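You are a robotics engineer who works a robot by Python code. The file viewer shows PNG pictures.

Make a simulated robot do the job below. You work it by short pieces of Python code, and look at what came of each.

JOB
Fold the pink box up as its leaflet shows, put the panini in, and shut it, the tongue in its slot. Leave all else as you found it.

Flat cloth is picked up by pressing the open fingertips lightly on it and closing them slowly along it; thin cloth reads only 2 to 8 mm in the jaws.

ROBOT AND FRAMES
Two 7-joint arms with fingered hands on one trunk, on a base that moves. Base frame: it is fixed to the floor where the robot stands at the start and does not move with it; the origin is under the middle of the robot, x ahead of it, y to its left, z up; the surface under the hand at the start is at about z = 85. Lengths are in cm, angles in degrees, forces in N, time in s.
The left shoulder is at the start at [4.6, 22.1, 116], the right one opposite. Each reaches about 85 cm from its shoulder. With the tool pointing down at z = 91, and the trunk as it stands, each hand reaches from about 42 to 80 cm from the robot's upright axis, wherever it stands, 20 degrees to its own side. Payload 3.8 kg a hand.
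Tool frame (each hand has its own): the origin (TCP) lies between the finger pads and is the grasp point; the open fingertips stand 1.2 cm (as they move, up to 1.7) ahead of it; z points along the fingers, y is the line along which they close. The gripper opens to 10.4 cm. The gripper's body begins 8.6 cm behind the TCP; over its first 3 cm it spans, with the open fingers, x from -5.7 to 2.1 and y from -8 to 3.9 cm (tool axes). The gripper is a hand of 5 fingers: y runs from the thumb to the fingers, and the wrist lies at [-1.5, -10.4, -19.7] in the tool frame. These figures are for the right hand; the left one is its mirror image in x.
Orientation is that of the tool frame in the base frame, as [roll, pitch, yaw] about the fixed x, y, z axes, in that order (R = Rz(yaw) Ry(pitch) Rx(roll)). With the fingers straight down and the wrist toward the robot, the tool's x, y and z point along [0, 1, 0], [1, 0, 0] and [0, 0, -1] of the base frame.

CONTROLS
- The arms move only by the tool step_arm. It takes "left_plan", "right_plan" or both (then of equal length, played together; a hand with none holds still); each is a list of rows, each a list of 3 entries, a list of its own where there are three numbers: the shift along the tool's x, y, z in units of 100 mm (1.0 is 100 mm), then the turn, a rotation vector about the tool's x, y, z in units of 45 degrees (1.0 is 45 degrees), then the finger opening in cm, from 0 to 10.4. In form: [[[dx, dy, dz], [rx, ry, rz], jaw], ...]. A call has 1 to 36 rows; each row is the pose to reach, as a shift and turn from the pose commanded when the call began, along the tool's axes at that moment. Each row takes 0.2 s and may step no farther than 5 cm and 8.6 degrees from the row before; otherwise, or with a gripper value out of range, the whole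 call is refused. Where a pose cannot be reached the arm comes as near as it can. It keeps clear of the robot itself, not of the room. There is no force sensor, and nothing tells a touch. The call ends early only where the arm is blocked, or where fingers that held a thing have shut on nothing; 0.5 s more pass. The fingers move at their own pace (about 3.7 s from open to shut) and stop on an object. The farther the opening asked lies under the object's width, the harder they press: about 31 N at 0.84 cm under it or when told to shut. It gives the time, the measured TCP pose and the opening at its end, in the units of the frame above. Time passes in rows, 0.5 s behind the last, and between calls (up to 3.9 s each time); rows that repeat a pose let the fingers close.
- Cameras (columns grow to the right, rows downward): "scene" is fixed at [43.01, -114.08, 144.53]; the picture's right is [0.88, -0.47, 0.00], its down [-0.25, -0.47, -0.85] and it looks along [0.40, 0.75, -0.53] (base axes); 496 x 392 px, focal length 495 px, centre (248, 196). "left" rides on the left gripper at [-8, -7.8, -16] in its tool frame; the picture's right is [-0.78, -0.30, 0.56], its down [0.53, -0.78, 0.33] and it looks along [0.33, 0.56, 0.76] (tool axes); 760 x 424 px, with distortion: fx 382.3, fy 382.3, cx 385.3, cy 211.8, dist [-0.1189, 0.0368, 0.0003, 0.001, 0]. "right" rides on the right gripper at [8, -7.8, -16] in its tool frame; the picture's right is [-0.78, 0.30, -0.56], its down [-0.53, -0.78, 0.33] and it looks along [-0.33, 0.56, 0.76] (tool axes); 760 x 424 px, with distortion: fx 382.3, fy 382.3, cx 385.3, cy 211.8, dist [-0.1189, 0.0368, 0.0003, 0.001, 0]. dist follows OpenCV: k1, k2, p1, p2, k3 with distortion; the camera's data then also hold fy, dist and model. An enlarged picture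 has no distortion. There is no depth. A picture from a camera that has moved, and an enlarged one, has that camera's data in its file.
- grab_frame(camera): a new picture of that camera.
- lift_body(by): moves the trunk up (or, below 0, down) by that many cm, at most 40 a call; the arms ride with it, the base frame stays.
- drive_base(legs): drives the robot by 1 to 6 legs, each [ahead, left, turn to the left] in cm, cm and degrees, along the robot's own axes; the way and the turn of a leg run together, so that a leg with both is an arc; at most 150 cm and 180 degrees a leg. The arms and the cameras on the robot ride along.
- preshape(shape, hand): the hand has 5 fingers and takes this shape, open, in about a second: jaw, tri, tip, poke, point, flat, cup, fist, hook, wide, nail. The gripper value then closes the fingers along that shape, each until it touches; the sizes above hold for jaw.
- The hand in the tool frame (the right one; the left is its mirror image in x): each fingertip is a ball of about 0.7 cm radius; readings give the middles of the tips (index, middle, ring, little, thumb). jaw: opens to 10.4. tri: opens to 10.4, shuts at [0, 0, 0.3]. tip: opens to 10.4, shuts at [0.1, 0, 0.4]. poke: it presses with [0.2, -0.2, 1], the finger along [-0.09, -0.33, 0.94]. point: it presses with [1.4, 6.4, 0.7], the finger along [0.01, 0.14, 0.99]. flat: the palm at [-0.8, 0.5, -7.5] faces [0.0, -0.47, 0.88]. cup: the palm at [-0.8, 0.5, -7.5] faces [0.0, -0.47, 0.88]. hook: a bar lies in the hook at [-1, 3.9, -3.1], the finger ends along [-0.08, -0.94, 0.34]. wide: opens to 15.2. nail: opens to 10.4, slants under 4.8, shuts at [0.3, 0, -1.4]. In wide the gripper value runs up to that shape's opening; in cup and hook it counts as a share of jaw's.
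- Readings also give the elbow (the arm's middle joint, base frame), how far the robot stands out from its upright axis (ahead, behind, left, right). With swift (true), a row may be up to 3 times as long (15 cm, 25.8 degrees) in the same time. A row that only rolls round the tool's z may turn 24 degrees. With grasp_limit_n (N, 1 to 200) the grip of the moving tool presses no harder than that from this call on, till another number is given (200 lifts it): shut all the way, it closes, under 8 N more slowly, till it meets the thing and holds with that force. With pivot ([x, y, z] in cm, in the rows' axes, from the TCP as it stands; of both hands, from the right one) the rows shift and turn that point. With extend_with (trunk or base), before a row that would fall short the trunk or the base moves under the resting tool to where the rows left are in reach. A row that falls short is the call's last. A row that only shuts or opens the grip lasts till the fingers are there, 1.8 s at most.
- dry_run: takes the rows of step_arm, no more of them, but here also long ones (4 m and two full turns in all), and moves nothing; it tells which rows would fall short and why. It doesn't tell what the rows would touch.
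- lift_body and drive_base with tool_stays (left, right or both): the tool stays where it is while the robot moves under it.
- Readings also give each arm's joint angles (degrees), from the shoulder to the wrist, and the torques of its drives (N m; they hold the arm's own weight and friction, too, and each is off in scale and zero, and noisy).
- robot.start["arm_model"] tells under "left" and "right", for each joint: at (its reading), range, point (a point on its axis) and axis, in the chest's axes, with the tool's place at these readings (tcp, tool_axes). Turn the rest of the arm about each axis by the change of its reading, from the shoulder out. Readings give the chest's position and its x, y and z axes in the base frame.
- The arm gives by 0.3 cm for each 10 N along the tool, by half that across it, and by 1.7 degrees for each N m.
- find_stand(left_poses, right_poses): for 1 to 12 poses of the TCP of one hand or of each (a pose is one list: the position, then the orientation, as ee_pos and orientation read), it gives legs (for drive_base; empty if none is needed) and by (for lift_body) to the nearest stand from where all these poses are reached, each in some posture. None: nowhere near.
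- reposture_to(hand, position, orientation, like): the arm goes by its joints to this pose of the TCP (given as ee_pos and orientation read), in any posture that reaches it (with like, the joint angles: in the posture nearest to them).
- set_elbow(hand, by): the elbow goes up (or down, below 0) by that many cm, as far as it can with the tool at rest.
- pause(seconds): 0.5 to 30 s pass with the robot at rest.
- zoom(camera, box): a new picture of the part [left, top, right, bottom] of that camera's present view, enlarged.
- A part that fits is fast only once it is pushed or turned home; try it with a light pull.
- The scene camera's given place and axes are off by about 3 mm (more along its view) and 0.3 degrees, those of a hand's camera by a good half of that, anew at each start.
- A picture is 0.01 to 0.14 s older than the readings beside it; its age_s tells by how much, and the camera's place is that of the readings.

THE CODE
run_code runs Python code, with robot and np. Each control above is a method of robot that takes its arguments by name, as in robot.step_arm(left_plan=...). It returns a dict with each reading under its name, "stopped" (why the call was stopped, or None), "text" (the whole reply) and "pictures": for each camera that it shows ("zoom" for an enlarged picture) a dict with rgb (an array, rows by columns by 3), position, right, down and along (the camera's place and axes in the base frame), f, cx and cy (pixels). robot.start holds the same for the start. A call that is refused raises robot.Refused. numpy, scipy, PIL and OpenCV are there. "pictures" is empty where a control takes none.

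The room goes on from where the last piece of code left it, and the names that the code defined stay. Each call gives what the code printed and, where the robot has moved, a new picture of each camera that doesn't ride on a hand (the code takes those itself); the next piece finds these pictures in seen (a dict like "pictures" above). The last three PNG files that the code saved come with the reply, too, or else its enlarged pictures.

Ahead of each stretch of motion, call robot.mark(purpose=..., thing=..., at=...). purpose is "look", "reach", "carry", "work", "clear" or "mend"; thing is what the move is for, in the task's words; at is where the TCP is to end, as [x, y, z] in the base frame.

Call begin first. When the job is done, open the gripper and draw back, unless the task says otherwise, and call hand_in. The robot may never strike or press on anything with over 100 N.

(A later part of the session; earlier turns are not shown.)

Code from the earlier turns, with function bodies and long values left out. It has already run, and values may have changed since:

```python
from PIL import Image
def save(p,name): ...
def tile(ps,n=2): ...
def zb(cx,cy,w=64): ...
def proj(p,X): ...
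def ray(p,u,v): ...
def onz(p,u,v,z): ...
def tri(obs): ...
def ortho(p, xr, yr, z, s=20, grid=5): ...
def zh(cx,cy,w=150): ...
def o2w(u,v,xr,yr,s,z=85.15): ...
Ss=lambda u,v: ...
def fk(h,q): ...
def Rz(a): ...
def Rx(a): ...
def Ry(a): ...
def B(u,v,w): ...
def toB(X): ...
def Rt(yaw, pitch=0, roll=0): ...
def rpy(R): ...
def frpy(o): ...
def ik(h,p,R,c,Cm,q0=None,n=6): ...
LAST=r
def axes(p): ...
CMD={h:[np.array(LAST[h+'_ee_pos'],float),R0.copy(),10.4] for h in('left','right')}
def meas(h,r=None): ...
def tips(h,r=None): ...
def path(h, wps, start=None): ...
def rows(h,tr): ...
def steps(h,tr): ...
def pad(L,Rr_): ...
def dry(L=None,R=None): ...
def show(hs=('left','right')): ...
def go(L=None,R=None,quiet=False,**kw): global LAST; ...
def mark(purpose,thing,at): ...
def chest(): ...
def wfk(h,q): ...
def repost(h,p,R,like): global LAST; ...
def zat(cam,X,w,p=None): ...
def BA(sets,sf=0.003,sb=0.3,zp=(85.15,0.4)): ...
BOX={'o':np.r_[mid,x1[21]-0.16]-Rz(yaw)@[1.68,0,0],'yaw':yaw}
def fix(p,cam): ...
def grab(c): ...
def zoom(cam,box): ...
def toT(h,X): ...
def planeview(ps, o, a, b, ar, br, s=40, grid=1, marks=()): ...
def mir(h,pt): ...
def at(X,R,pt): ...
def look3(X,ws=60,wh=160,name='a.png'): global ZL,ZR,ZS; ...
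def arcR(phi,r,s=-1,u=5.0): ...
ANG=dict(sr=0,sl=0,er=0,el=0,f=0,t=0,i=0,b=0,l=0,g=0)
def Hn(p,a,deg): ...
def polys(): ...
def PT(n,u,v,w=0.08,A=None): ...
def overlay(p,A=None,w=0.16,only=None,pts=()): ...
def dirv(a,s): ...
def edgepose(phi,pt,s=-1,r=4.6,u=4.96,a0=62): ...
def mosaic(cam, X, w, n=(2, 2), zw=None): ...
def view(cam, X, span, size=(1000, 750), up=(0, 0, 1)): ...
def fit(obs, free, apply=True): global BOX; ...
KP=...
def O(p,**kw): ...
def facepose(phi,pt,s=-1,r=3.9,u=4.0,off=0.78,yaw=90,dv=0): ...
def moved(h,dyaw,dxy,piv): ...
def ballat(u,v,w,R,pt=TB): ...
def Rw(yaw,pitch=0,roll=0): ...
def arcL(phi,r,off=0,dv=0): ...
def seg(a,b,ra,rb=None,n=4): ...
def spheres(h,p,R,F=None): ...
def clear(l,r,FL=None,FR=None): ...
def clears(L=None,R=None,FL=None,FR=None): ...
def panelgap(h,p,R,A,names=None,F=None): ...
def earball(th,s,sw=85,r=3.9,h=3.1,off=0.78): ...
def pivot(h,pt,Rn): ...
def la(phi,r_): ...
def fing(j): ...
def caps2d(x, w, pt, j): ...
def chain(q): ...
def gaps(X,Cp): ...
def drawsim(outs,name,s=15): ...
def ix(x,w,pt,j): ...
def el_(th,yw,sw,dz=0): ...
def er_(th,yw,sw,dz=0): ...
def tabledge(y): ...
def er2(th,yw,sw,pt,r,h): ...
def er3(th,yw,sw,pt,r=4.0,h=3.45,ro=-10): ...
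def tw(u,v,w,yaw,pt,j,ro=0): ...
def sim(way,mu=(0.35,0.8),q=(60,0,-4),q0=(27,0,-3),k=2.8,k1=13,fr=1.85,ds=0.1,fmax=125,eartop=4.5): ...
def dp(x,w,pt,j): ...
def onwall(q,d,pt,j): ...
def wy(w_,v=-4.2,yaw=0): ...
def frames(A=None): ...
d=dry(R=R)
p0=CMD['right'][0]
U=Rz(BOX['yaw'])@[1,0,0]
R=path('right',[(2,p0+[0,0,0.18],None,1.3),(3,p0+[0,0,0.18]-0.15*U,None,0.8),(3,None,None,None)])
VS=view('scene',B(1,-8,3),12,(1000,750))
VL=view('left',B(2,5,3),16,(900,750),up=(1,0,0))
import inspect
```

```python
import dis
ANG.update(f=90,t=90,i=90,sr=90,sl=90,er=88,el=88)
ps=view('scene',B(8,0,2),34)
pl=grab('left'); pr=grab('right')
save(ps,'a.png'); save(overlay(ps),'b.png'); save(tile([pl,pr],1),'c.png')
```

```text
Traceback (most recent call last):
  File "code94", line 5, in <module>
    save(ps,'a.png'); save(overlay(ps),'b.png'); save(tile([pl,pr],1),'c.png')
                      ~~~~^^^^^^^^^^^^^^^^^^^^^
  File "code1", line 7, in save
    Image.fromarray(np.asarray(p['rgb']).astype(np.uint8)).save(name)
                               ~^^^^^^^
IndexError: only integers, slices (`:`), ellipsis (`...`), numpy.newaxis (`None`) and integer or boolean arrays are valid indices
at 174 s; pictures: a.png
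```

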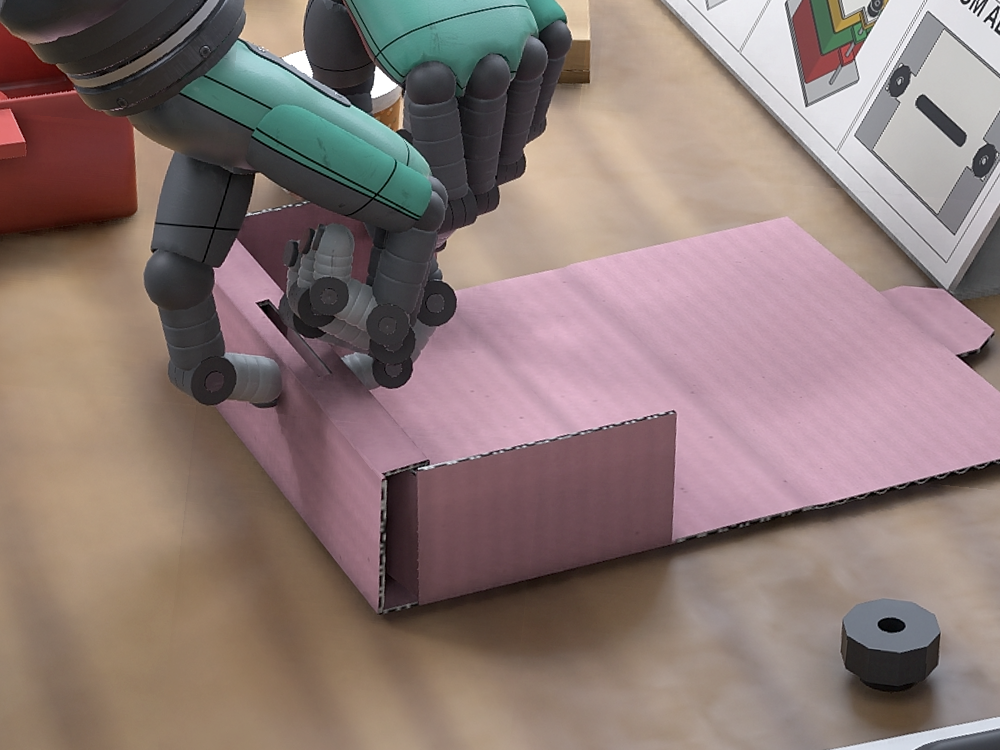

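```python
def sv(a,name):
    if isinstance(a,dict): a=a['rgb']
    Image.fromarray(np.asarray(a).astype(np.uint8)).save(name)
sv(overlay(ps),'b.png')
sv(np.vstack([pl['rgb'],pr['rgb']]),'c.png')
print(LAST.get('text','')[:1500] if isinstance(LAST,dict) else type(LAST))
```

```text
t: 173.6
left_ee_pos: [70.41, -5.92, 87.26]
left_orientation: [179.7, 3.7, 20.1]
left_gripper_width: 0.04
left_shape: nail
left_fingertips: [[-0.57, 0.35, -1.5], [0.85, -0.14, -5.84], [2.5, -0.4, -6.54], [3.75, -0.44, -7.08], [-0.22, -1.01, -1.63]]
left_joint angles: [56.2, 23.0, -35.7, 74.3, 70.3, -81.1, -41.4]
left_joint torques: [12.97, 1.5, 4.16, 3.7, 0.08, 0.08, 0.04]
left_elbow: [39.67, 16.93, 99.7]
right_ee_pos: [64.16, -17.48, 87.65]
right_orientation: [-172.2, 11.8, 100.3]
right_gripper_width: 1.52
right_shape: nail
right_fingertips: [[0.29, 1.43, -1.34], [-0.82, -0.15, -5.79], [-2.5, -0.44, -6.5], [-3.71, -0.47, -7.03], [0.3, -1.44, -1.61]]
right_joint angles: [50.6, 12.1, -50.0, 99.1, 14.2, -101.6, 35.8]
right_joint torques: [13.24, -1.89, 4.96, 4.85, -0.53, 0.13, -0.03]
right_elbow: [38.72, -41.06, 96.15]
right joints allow a turn about the tool's z of: [30.0, -130.0]
trunk travel left (down, up): [-23.7, 21.9]
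robot x, y, heading: [12.73, -15.22, -0.2]
stands out: [65.0, 39.1, 39.7, 35.2]
chest position: [13.3, -15.11, 116.58]
chest axes: [[0.992, 0.0001, -0.1263], [-0.0001, 1.0, 0.0], [0.1263, 0.0, 0.992]]
at 174 s; pictures: b.png, c.png
```

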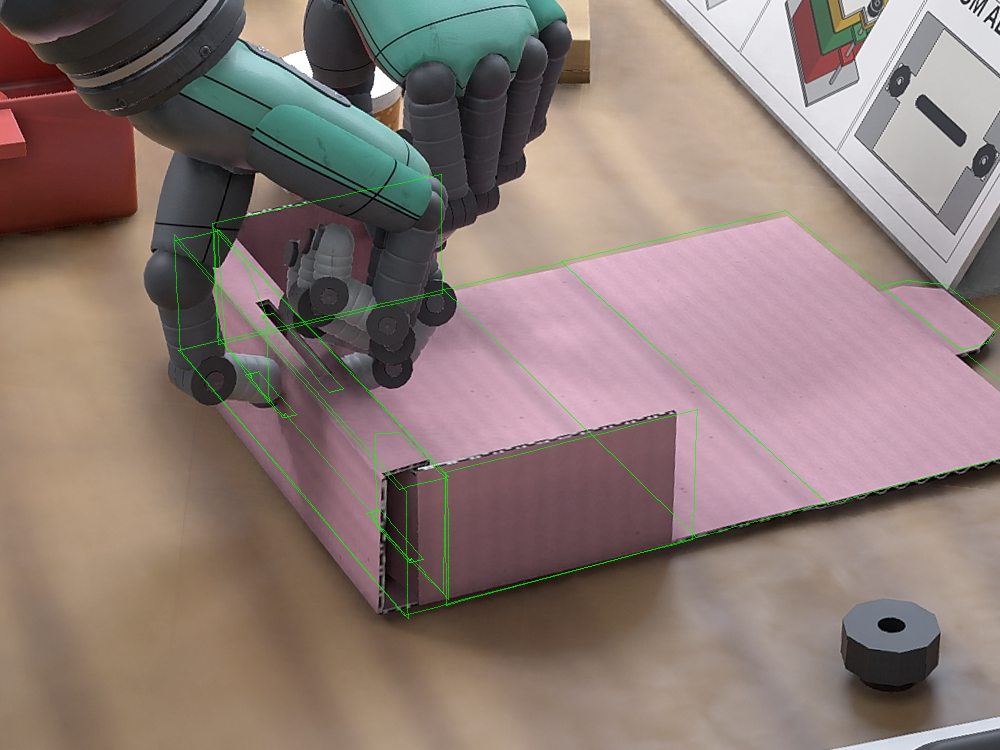

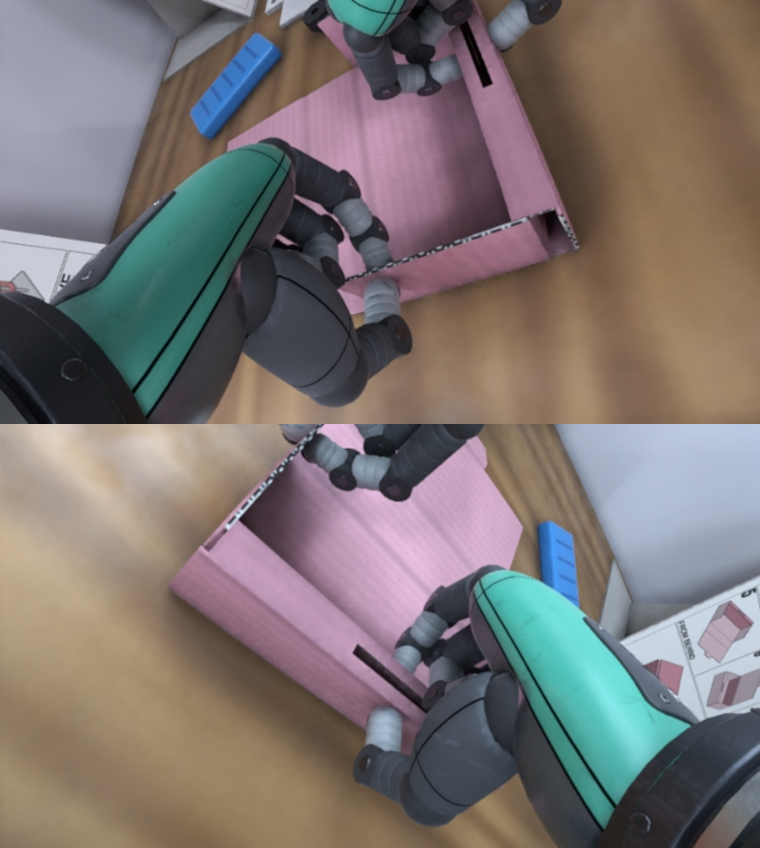

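```python
obs=[(ps,'base',(0,-9.64,0.0),(381,613)),(ps,'sr',(10.32,-14.4,0.08),(675,411)),(ps,'sr',(1.48,-14.4,0.08),(418,469))]
obs+=O(ps,ll=(787,217),tbl=(884,292),ttl=(944,290),ttr=(993,331))
obs+=[(ps,'t',(-5.14,2.87,0),(257,303)),(ps,'t',(-5.63,2.87,0),(269,300)),(ps,'t',(-5.14,-2.87,0),(319,376)),(ps,'t',(-5.63,-2.87,0),(331,373))]
print(fit(obs,['x','y','yaw','f','sr']))
print(BOX,ANG)
z1=view('scene',B(1,-9.6,2.5),8)
z2=view('left',B(1,9.6,3),8)
z3=view('right',B(1,9.0,4),9)
sv(z1,'a.png');sv(z2,'b.png');sv(z3,'c.png')
```

```text
delta {'x': -0.39, 'y': 0.76, 'yaw': -2.21, 'f': 3.61, 'sr': -0.68} res [0.12 0.03 0.03 0.22 0.16 0.05 0.08 0.04 0.04 0.11 0.14]
[ 63.28 -15.89  85.31] 7.96 {'sr': 89.3, 'sl': 90.0, 'er': 88.0, 'el': 88.0, 'f': 93.6, 't': 90.0, 'i': 90.0, 'b': 0.0, 'l': 0.0, 'g': 0.0, 'px': 0.0, 'rl': 0.0}
None
{'o': array([ 63.28, -15.89,  85.31]), 'yaw': np.float64(7.962639088648908)} {'sr': np.float64(89.32144446517908), 'sl': 90, 'er': 88, 'el': 88, 'f': np.float64(93.60689386149211), 't': 90, 'i': 90, 'b': 0, 'l': 0, 'g': 0, 'px': np.float64(0.0), 'rl': np.float64(0.0)}
at 174 s; pictures: a.png, b.png, c.png
```

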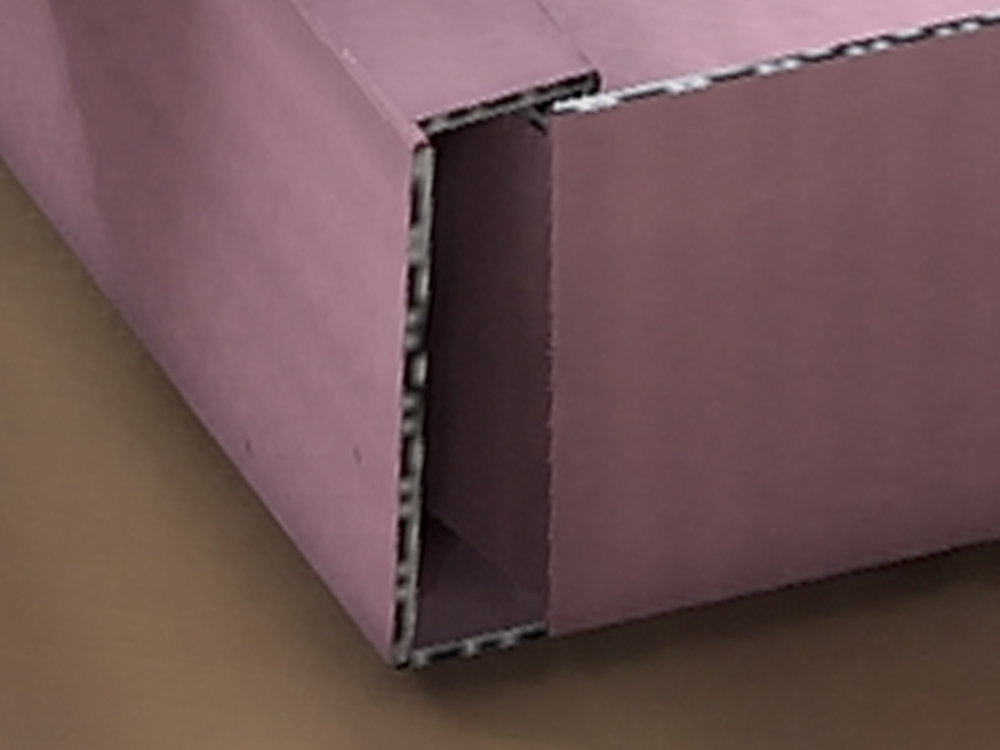

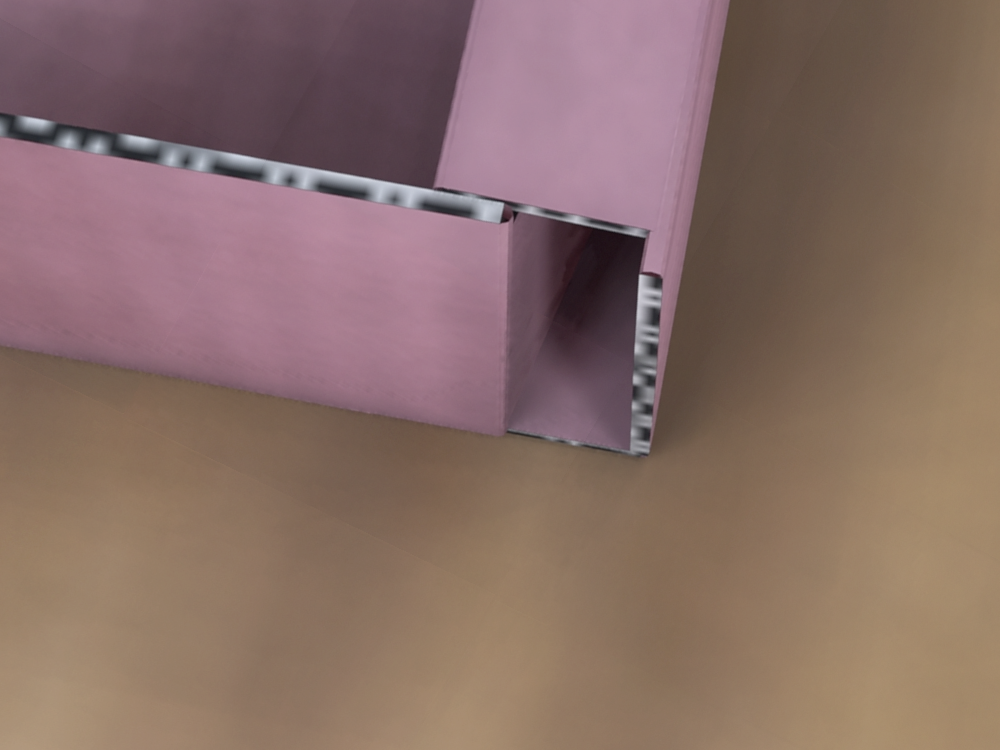

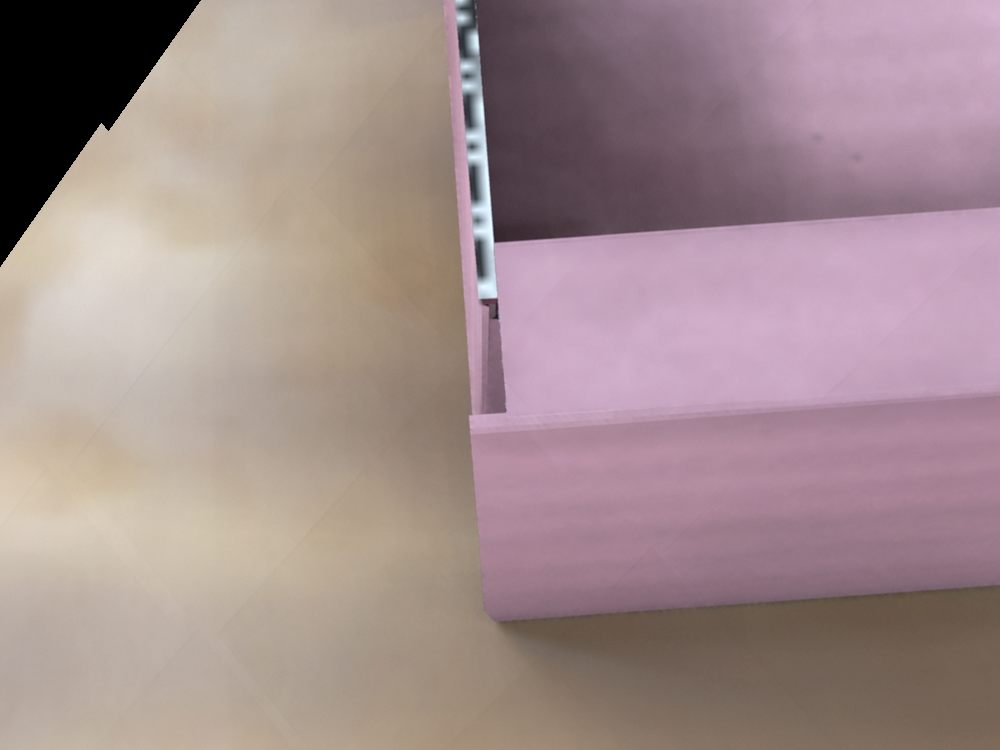

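```python
def ray(p,x,y):
    d=np.array(p['along'])+np.array(p['right'])*(x-p['cx'])/p['f']+np.array(p['down'])*(y-p['cy'])/p['f']
    return np.array(p['position'],float),d/np.linalg.norm(d)
def onB(p,x,y,ax,val):
    o,d=ray(p,x,y); a=toB(o); b=toB(o+d)-a
    t=(val-a[ax])/b[ax]; return a+t*b
for nm,(x,y),v in [('f bot',(403,662),-9.64),('f top',(423,147),-9.64),('t0',(424,130),-9.35),('t1',(598,80),-9.35),('s top',(553,106),-9.56),('s bot',(550,632),-9.64),('s top2',(1000,15),-9.56)]:
    print('R',nm,onB(z1,x,y,1,v).round(2))
for nm,(x,y),v in [('f bot',(641,452),9.64),('f top',(651,275),9.64),('t0',(648,235),9.35),('t1',(437,190),9.35),('s top',(503,213),9.56),('s bot',(505,433),9.64),('s top2',(0,125),9.56)]:
    print('L',nm,onB(z2,x,y,1,v).round(2))
for nm,a,b in [('t0',(650,231),(506,413)),('t1',(437,187),(495,243)),('s',(503,213),(488,298)),('ftop',(651,275),(470,420))]:
    print(nm, toB(np.array(tri([(z2,*a),(z3,*b)])[0] if isinstance(tri([(z2,*a),(z3,*b)]),tuple) else tri([(z2,*a),(z3,*b)]))).round(2))
print(toB(np.array(z2['position'])),toB(np.array(z3['position'])))
for h in ['left','right']:
    print([j['range'] for j in robot.start['arm_model'][h]['joints']] if 'joints' in robot.start['arm_model'][h] else robot.start['arm_model'][h].keys())
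show()
```

```text
R f bot [ 0.14 -9.64 -0.01]
R f top [ 0.33 -9.64  4.8 ]
R t0 [ 0.45 -9.35  4.77]
R t1 [ 1.94 -9.35  4.9 ]
R s top [ 1.47 -9.56  4.88]
R s bot [ 1.42 -9.64 -0.03]
R s top2 [ 5.34 -9.56  4.86]
L f bot [-0.23  9.64  1.82]
L f top [-0.04  9.64  5.69]
L t0 [0.03 9.35 5.67]
L t1 [1.48 9.35 5.79]
L s top [0.99 9.56 6.08]
L s bot [0.95 9.64 1.64]
L s top2 [4.42 9.56 6.04]
t0 [0.06 9.05 5.17]
t1 [1.59 9.04 5.26]
s [1.1  9.13 5.21]
ftop [0.01 9.36 5.16]
[-0.03 14.86 18.16] [-5.26  9.42 17.34]
dict_keys(['at', 'range', 'point', 'axis', 'slides', 'tcp', 'tool_axes'])
dict_keys(['at', 'range', 'point', 'axis', 'slides', 'tcp', 'tool_axes'])
left box [8.44 8.89 1.95] err [-0.2   0.04  0.23] rot [-0.3   0.3   0.07] w 0.04
   idx [-0.57  0.35 -1.5 ] th [-0.22 -1.01 -1.63] | box idx [8.05 8.45 3.49] th [8.12 9.86 3.59]
   q [ 56.2  23.  -35.7  74.3  70.3 -81.1 -41.4] tq [12.97  1.5   4.16  3.7   0.08  0.08  0.04] elb [39.67, 16.93, 99.7]
right box [ 0.65 -1.7   2.34] err [ 0.15 -0.05  0.01] rot [-0.23  0.18 -0.15] w 1.52
   idx [ 0.29  1.43 -1.34] th [ 0.3  -1.44 -1.61] | box idx [ 2.23 -1.12  3.39] th [-0.58 -1.09  4.03]
   q [  50.6   12.1  -50.    99.1   14.2 -101.6   35.8] tq [13.24 -1.89  4.96  4.85 -0.53  0.13 -0.03] elb [38.72, -41.06, 96.15]
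at 174 s; pictures: none, as the robot has not moved
```

```python
p,R,j=CMD['right']
ub=B(1,0,0)-B(0,0,0)
pn=p-0.15*ub+np.array([0,0,-0.65])
Rr=path('right',[(3,pn,R,j),(1,None,None,None)])
d=dry(None,Rr); print(d['text'][:300])
mark('work','top of the inner wall of the pink box',pn)
go(None,Rr)
z1=view('scene',B(1,-9.6,2.5),8)
z2=view('left',B(1,9.6,3),8)
z3=view('scene',B(1,-1,4),12)
sv(z1,'a.png');sv(z2,'b.png');sv(z3,'c.png')
```

```text
right 4 rows, max step [0.3 0. ]
every row is in reach
right fingertips at the last pose, as now bent (base frame): [[65.4, -16.6, 88.1], [64.4, -17.0, 92.8], [64.6, -18.5, 93.9], [64.7, -19.5, 94.6], [62.6, -17.0, 88.7]]
every row is in reach
right fingertips at the last pose, as now bent (base frame): [[65.4, -16.6, 88.1], [64.4, -17.0, 92.8], [64.6, -18.5, 93.9], [64.7, -19.5, 94.6], [62.6, -17.0, 88.7]]
t 174.9
left box [8.42 8.86 1.95] err [-0.22  0.01  0.23] rot [-0.3   0.3   0.07] w 0.04
   idx [-0.57  0.35 -1.5 ] th [-0.22 -1.01 -1.63] | box idx [8.03 8.43 3.49] th [8.09 9.83 3.59]
   q [ 56.2  22.9 -35.7  74.2  70.2 -81.  -41.5] tq [12.94  1.82  3.9   4.09  0.05 -0.11  0.07] elb [39.67, 16.93, 99.7]
right box [ 0.53 -1.72  2.1 ] err [ 0.17 -0.08  0.42] rot [-0.36  0.32  0.13] w 1.52
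   idx [ 0.29  1.43 -1.34] th [ 0.25 -1.25 -1.58] | box idx [ 2.1  -1.15  3.16] th [-0.52 -1.16  3.74]
   q [  50.1   12.3  -50.1   99.3   13.8 -101.2   36.2] tq [ 8.98 -2.09  2.44  3.02  0.36 -0.37 -0.04] elb [38.45, -41.25, 96.11]
at 175 s; pictures: scene, a.png, b.png, c.png
```

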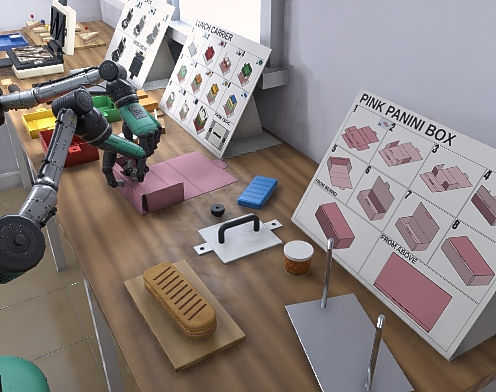

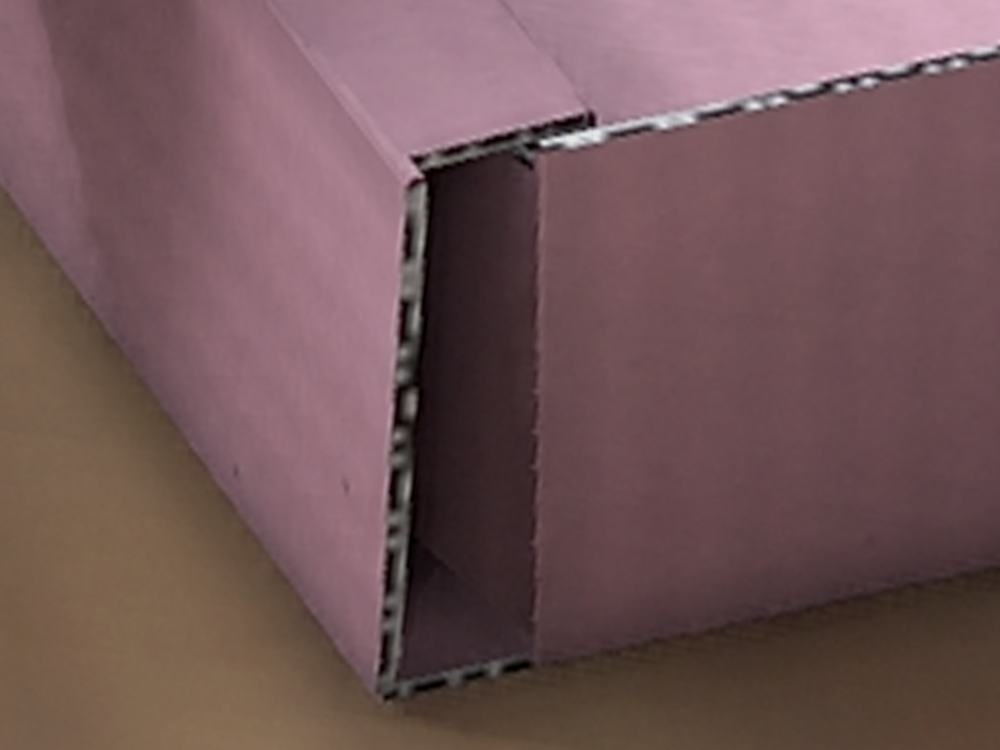

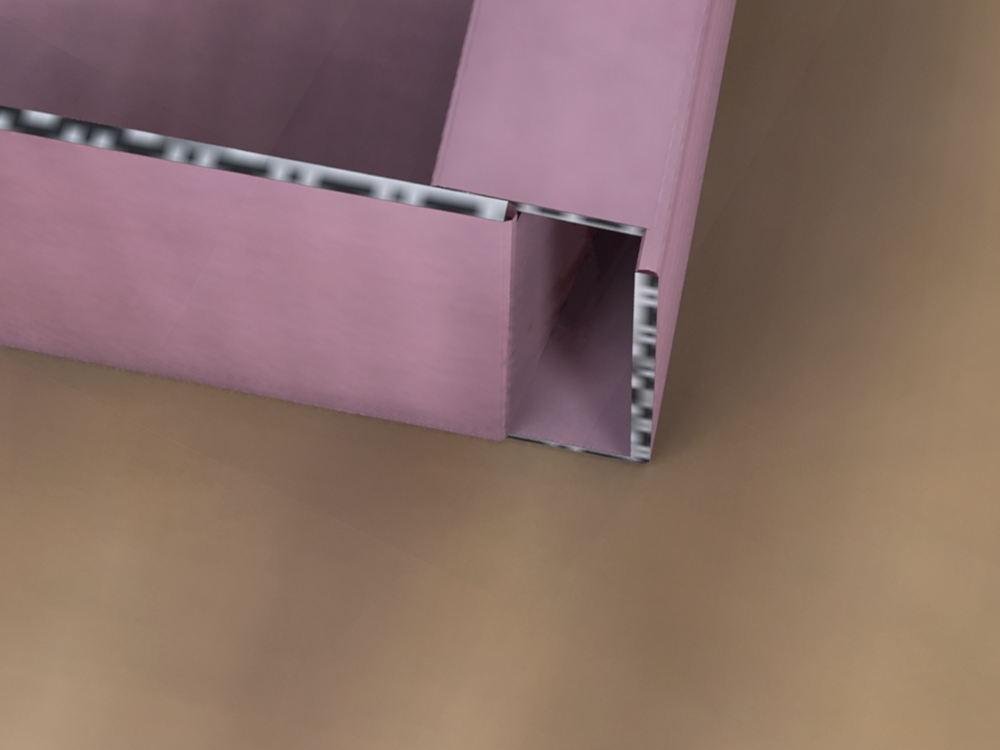

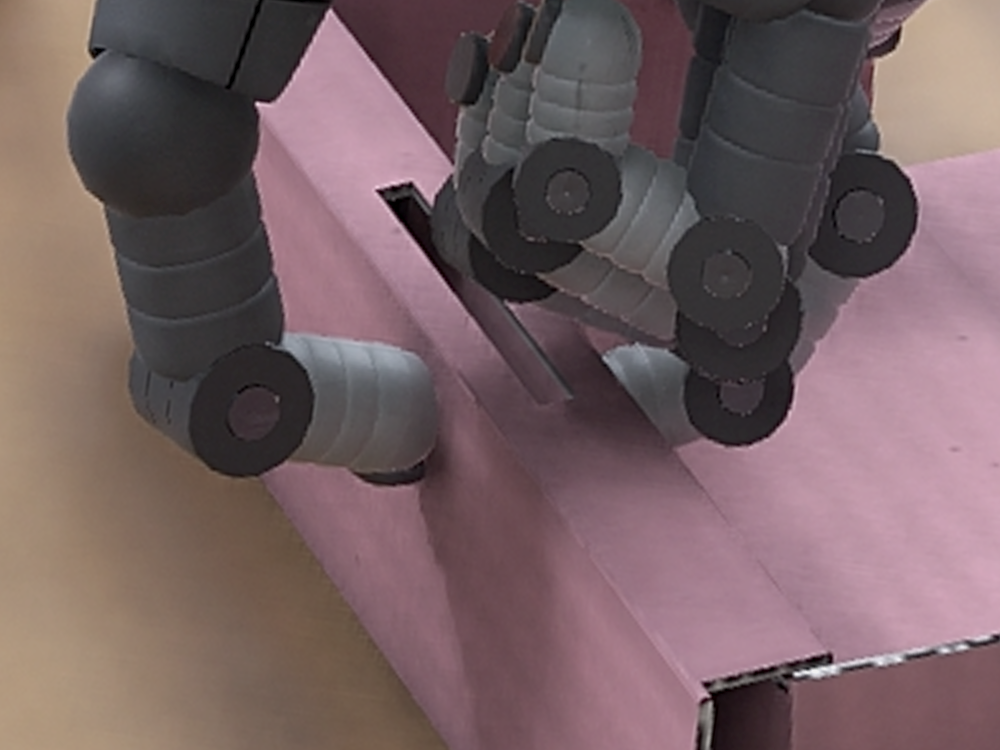

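```python
for nm,(x,y),v in [('f bot',(388,695),-9.64),('f top',(417,183),-9.64),('t0',(416,165),-9.35),('t1',(592,118),-9.35),('s top',(540,143),-9.56),('s bot',(535,664),-9.64),('s top2',(1000,50),-9.56)]:
    print('R',nm,onB(z1,x,y,1,v).round(2))
z4=view('right',B(1,9.0,4),9)
z5=view('left',B(1.2,6,0.2),5)
a=np.asarray(z5['rgb']).astype(float); a=np.clip(255*(a/255*2.2)**0.8,0,255)
z6=view('left',B(1,0,4.8),9)
sv(z4,'a.png'); sv(a,'b.png'); sv(z6,'c.png')
```

```text
R f bot [ 0.01 -9.64 -0.29]
R f top [ 0.28 -9.64  4.48]
R t0 [ 0.38 -9.35  4.46]
R t1 [ 1.89 -9.35  4.56]
R s top [ 1.36 -9.56  4.56]
R s bot [ 1.29 -9.64 -0.31]
R s top2 [ 5.35 -9.56  4.53]
at 175 s; pictures: a.png, b.png, c.png
```

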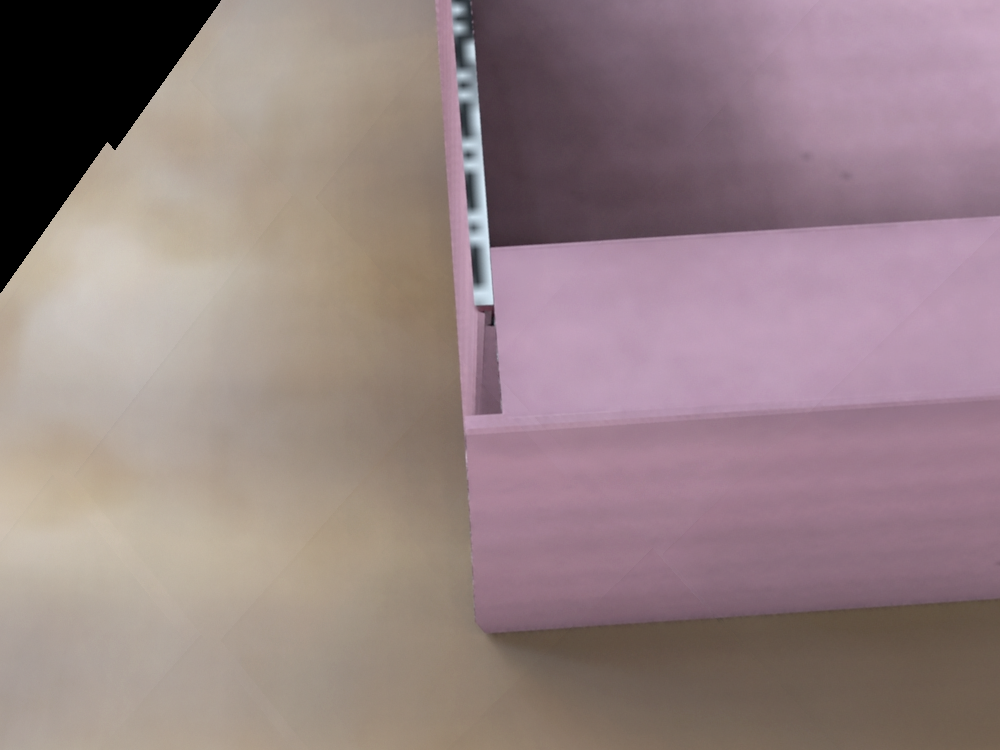

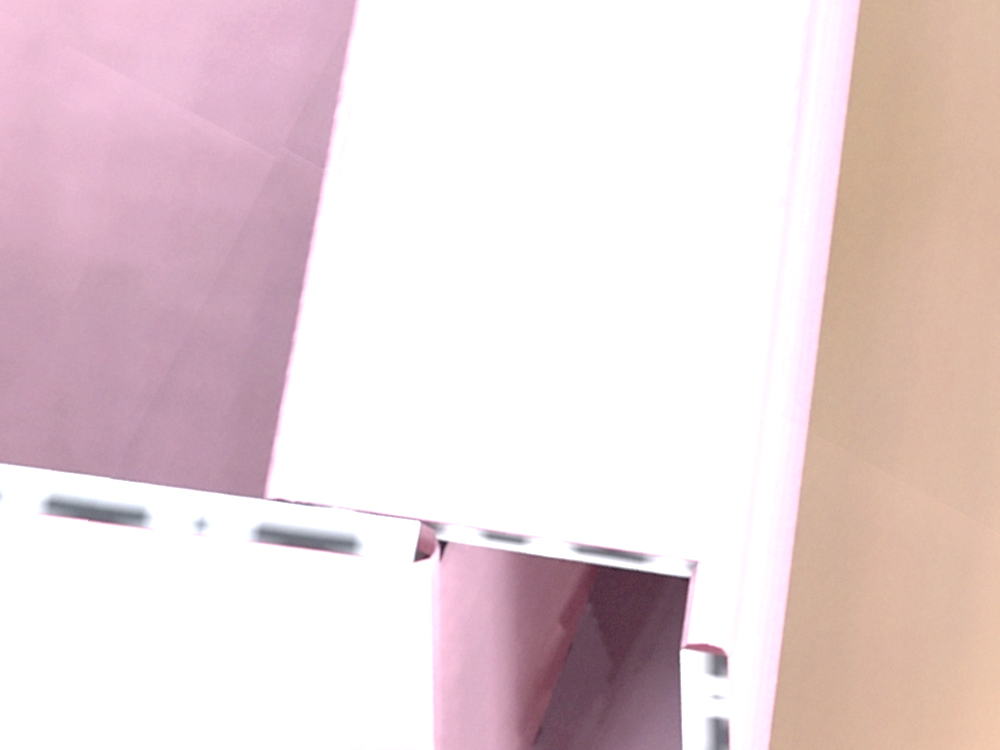

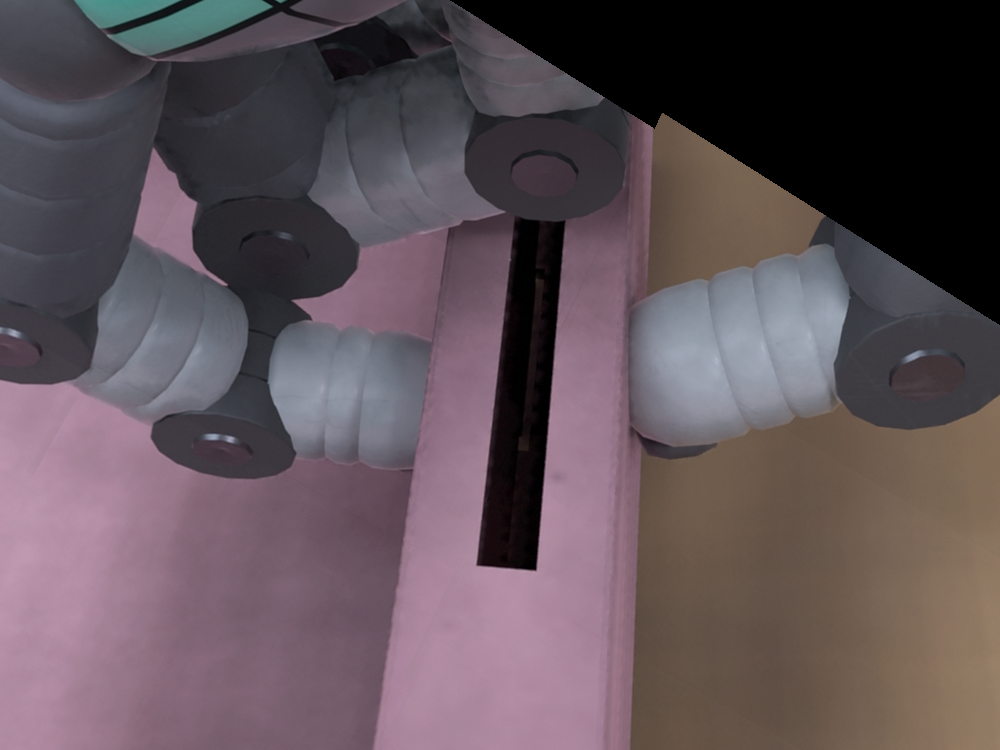

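```python
o,d=ray(z6,528,360); t=(85.4-o[2])/d[2]; X=o+t*d; print(toB(X))
ims=[np.asarray(view('left',X,5,size=(800,800))['rgb']).astype(float) for k in range(4)]
z7=view('left',X,5,size=(800,800))
a=np.mean(ims,0); a=np.clip(255*(a/70)**0.8,0,255)
sv(a,'a.png')
```

```text
[ 1.05 -5.53  0.09]
at 175 s; pictures: a.png
```

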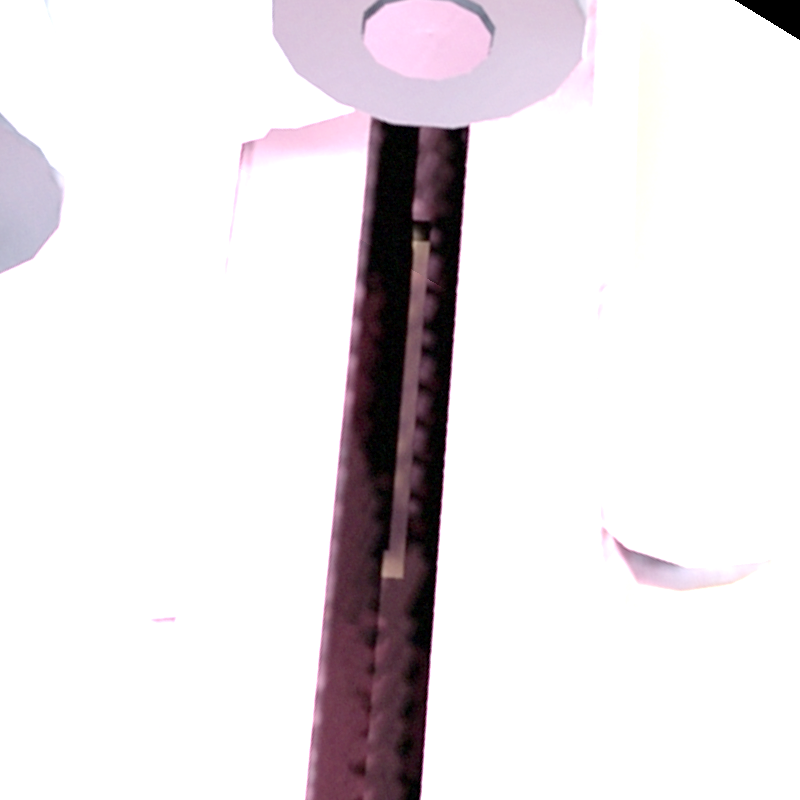

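```python
for h in ['left','right']: print(h, robot.start['arm_model'][h]['range'])
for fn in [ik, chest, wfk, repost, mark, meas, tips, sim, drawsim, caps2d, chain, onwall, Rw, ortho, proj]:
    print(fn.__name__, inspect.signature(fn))
print(np.round(Rt(0,0,70),2)); print(np.round(Rt(0,20,70),2))
F=fing(4.4); print(type(F), F)
c=chest(); print(c)
print(ik('left',B(10,7,12),Rt(0,0,-70),*c,LAST['left_joint angles']))
```

```text
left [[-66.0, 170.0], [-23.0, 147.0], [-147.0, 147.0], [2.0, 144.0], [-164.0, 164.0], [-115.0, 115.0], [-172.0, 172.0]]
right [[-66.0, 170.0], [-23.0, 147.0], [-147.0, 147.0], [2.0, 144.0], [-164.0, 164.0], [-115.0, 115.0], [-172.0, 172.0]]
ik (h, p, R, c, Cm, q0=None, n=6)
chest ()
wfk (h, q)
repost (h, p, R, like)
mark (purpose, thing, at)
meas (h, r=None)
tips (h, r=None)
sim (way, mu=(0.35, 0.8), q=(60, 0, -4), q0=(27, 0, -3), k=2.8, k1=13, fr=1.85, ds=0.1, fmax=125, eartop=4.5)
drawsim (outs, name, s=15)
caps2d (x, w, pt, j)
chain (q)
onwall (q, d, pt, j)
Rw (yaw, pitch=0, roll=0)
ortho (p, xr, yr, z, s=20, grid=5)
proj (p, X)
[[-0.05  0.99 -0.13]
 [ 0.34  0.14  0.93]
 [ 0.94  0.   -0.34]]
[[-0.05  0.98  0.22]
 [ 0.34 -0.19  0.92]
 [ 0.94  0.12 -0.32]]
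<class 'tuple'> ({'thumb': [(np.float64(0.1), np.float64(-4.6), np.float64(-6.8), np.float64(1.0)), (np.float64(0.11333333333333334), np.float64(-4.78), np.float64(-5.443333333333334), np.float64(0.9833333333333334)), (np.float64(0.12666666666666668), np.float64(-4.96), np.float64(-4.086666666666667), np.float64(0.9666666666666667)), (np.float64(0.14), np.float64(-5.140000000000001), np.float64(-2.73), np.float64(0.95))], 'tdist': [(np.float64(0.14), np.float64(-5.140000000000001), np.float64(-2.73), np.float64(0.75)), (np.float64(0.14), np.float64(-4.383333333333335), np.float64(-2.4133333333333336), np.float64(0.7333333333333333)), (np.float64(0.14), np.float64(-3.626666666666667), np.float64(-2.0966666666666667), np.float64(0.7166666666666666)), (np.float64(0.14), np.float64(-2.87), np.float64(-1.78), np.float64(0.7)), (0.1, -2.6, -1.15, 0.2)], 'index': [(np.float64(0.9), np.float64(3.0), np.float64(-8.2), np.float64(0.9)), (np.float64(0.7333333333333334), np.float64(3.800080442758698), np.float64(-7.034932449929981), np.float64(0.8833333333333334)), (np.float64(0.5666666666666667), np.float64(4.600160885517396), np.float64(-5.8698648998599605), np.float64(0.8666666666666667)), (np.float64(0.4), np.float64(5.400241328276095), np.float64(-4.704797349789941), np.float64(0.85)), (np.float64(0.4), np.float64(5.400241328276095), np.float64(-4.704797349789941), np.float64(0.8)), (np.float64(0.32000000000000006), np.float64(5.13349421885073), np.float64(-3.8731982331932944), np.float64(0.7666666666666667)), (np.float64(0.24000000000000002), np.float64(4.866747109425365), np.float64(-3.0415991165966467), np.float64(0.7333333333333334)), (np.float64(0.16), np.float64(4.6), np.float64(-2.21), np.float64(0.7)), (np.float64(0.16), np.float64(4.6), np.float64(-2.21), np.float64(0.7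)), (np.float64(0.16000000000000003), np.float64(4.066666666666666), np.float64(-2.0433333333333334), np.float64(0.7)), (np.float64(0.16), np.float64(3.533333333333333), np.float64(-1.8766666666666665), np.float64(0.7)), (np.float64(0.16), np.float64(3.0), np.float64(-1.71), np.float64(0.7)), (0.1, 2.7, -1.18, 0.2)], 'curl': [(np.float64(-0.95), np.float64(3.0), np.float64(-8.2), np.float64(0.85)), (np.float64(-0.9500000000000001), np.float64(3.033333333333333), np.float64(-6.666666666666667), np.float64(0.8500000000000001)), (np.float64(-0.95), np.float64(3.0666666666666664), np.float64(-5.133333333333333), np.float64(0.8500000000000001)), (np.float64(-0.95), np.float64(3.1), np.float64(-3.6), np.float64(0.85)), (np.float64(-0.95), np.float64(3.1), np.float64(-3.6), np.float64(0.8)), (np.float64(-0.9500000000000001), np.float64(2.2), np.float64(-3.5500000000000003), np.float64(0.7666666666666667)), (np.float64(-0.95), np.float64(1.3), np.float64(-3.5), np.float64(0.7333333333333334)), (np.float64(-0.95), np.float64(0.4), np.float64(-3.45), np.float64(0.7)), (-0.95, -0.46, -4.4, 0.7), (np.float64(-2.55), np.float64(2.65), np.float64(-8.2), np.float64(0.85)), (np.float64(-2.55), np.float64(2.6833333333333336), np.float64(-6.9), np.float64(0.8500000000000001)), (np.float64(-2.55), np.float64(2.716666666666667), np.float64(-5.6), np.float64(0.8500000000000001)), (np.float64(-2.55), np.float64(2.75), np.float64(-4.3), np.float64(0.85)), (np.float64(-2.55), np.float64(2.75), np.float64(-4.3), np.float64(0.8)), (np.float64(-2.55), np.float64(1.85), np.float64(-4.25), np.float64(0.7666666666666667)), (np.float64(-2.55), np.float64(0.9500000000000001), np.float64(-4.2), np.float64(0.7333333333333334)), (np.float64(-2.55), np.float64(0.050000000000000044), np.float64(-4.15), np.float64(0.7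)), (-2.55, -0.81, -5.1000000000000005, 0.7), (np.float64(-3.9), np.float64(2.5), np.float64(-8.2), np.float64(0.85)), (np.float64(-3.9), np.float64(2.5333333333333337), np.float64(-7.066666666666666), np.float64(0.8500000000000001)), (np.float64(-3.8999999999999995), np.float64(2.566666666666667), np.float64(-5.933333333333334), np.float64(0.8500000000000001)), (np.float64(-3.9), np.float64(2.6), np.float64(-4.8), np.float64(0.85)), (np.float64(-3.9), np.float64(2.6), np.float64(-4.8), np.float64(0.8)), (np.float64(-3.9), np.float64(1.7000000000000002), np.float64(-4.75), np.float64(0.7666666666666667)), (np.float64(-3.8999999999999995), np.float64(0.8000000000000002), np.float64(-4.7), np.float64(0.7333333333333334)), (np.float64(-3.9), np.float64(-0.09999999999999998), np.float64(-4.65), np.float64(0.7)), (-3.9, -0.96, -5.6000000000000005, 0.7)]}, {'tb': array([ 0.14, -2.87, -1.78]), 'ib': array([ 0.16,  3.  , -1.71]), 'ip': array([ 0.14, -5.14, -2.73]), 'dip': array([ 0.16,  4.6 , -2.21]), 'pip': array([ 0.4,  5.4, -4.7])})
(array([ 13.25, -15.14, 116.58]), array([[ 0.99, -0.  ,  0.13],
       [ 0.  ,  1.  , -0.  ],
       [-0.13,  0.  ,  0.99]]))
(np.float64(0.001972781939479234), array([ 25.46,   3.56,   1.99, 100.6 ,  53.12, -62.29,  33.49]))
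at 175 s; pictures: none, as the robot has not moved
```

```python
pl_,Rl_,_=CMD['left']
pr_=B(0.8,-1.65,2.3); Rr_=Rt(0,-2,-12)
up=np.array([0,0,1.0]); vb=B(0,1,0)-B(0,0,0); ub=B(1,0,0)-B(0,0,0)
pe=B(11,13.5,10.5)
L=path('left',[(4,pl_+0.4*up+0.3*vb,Rl_,2.4),(3,pl_+4.2*up+0.5*vb,Rl_,3.5),(5,pe,Rt(-55,0,-22),6.0)])
Rr=path('right',[(5,pr_,Rr_,3.4),(7,None,None,None)])
d=dry(L,Rr)
try: print(clears(L,Rr))
except Exception as e: print('clears',repr(e))
print(L[0],len(L))
```

```text
left 12 rows, max step [1.5 5.8]
right 12 rows, max step [0.2 1.2]
every row is in reach
left fingertips at the last pose, as now bent (base frame): [[72.4, -1.2, 97.4], [74.2, 1.2, 100.9], [75.4, 2.6, 101.0], [76.3, 3.5, 100.9], [71.8, 0.0, 97.3]]
right fingertips at the last pose, as now bent (base frame): [[65.8, -16.6, 88.9], [64.3, -17.1, 93.5], [64.3, -18.5, 94.5], [64.4, -19.6, 95.2], [63.0, -17.0, 89.2]]
hand-hand (2.5, 'cam', 'cam', 0)
None
(array([70.6 , -5.88, 87.09]), array([[ 0.94,  0.34, -0.07],
       [ 0.34, -0.94, -0.02],
       [-0.07,  0.  , -1.  ]]), 0.6) 12
at 175 s; pictures: scene
```

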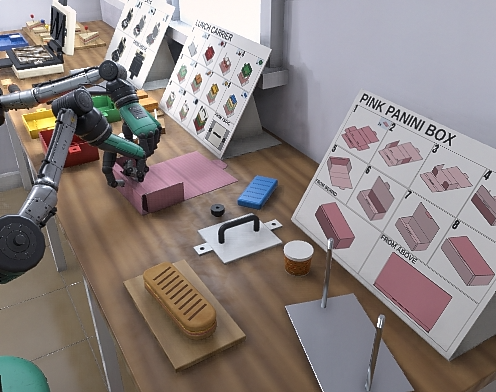

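```python
pe=B(12.5,11.5,10.5)
L=path('left',[(4,pl_+0.4*up+0.3*vb,Rl_,2.4),(3,pl_+4.2*up+0.5*vb,Rl_,3.8),(4,pe,Rt(-70,0,-24),6.0)])
Rr=path('right',[(5,pr_,Rr_,3.4),(6,None,None,None)])
d=dry(L,Rr); clears(L,Rr)
assert 'short' not in d['text']
mark('clear','pink box side wall and front wall',pe)
go(L,Rr)
z1=view('scene',B(3,-2,2.5),22)
z2=view('left',B(2,0,2),22)
z3=view('scene',B(1,-9.6,2.5),8)
sv(z1,'a.png');sv(z2,'b.png');sv(z3,'c.png')
```

```text
left 11 rows, max step [1.9 5.4]
right 11 rows, max step [0.2 1.2]
every row is in reach
left fingertips at the last pose, as now bent (base frame): [[74.1, -3.0, 97.4], [76.6, -1.1, 100.8], [78.1, -0.1, 100.8], [79.2, 0.6, 100.7], [73.9, -1.6, 97.3]]
right fingertips at the last pose, as now bent (base frame): [[65.8, -16.6, 88.9], [64.3, -17.1, 93.5], [64.3, -18.5, 94.5], [64.4, -19.6, 95.2], [63.0, -17.0, 89.2]]
hand-hand (2.5, 'cam', 'cam', 0)
t 177.7
left box [12.35 11.48 10.36] err [-0.15 -0.02 -0.14] rot [ 0.14  0.1  -0.13] w 5.92
   idx [ 0.06  3.72 -0.48] th [ 0.   -3.84 -0.68] | box idx [13.86  8.07 10.76] th [11.29 15.18 10.99]
   q [ 76.1  15.4 -31.   41.2  78.2 -94.9 -39.1] tq [17.92  1.6   4.27  5.25  0.88  0.09  0.02] elb [44.68, 13.24, 107.71]
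right box [ 1.01 -1.49  2.47] err [0.21 0.16 0.17] rot [ 0.03  0.09 -0.33] w 3.4
   idx [ 0.24  2.36 -1.41] th [ 0.18 -2.5  -1.44] | box idx [ 3.42 -0.97  3.71] th [-1.44 -1.02  3.93]
   q [ 48.9  13.6 -51.4 102.4   9.7 -98.8  38.8] tq [11.19 -1.57  4.22  3.87 -0.34 -0.01 -0.05] elb [37.95, -41.94, 95.44]
at 178 s; pictures: scene, a.png, b.png, c.png
```

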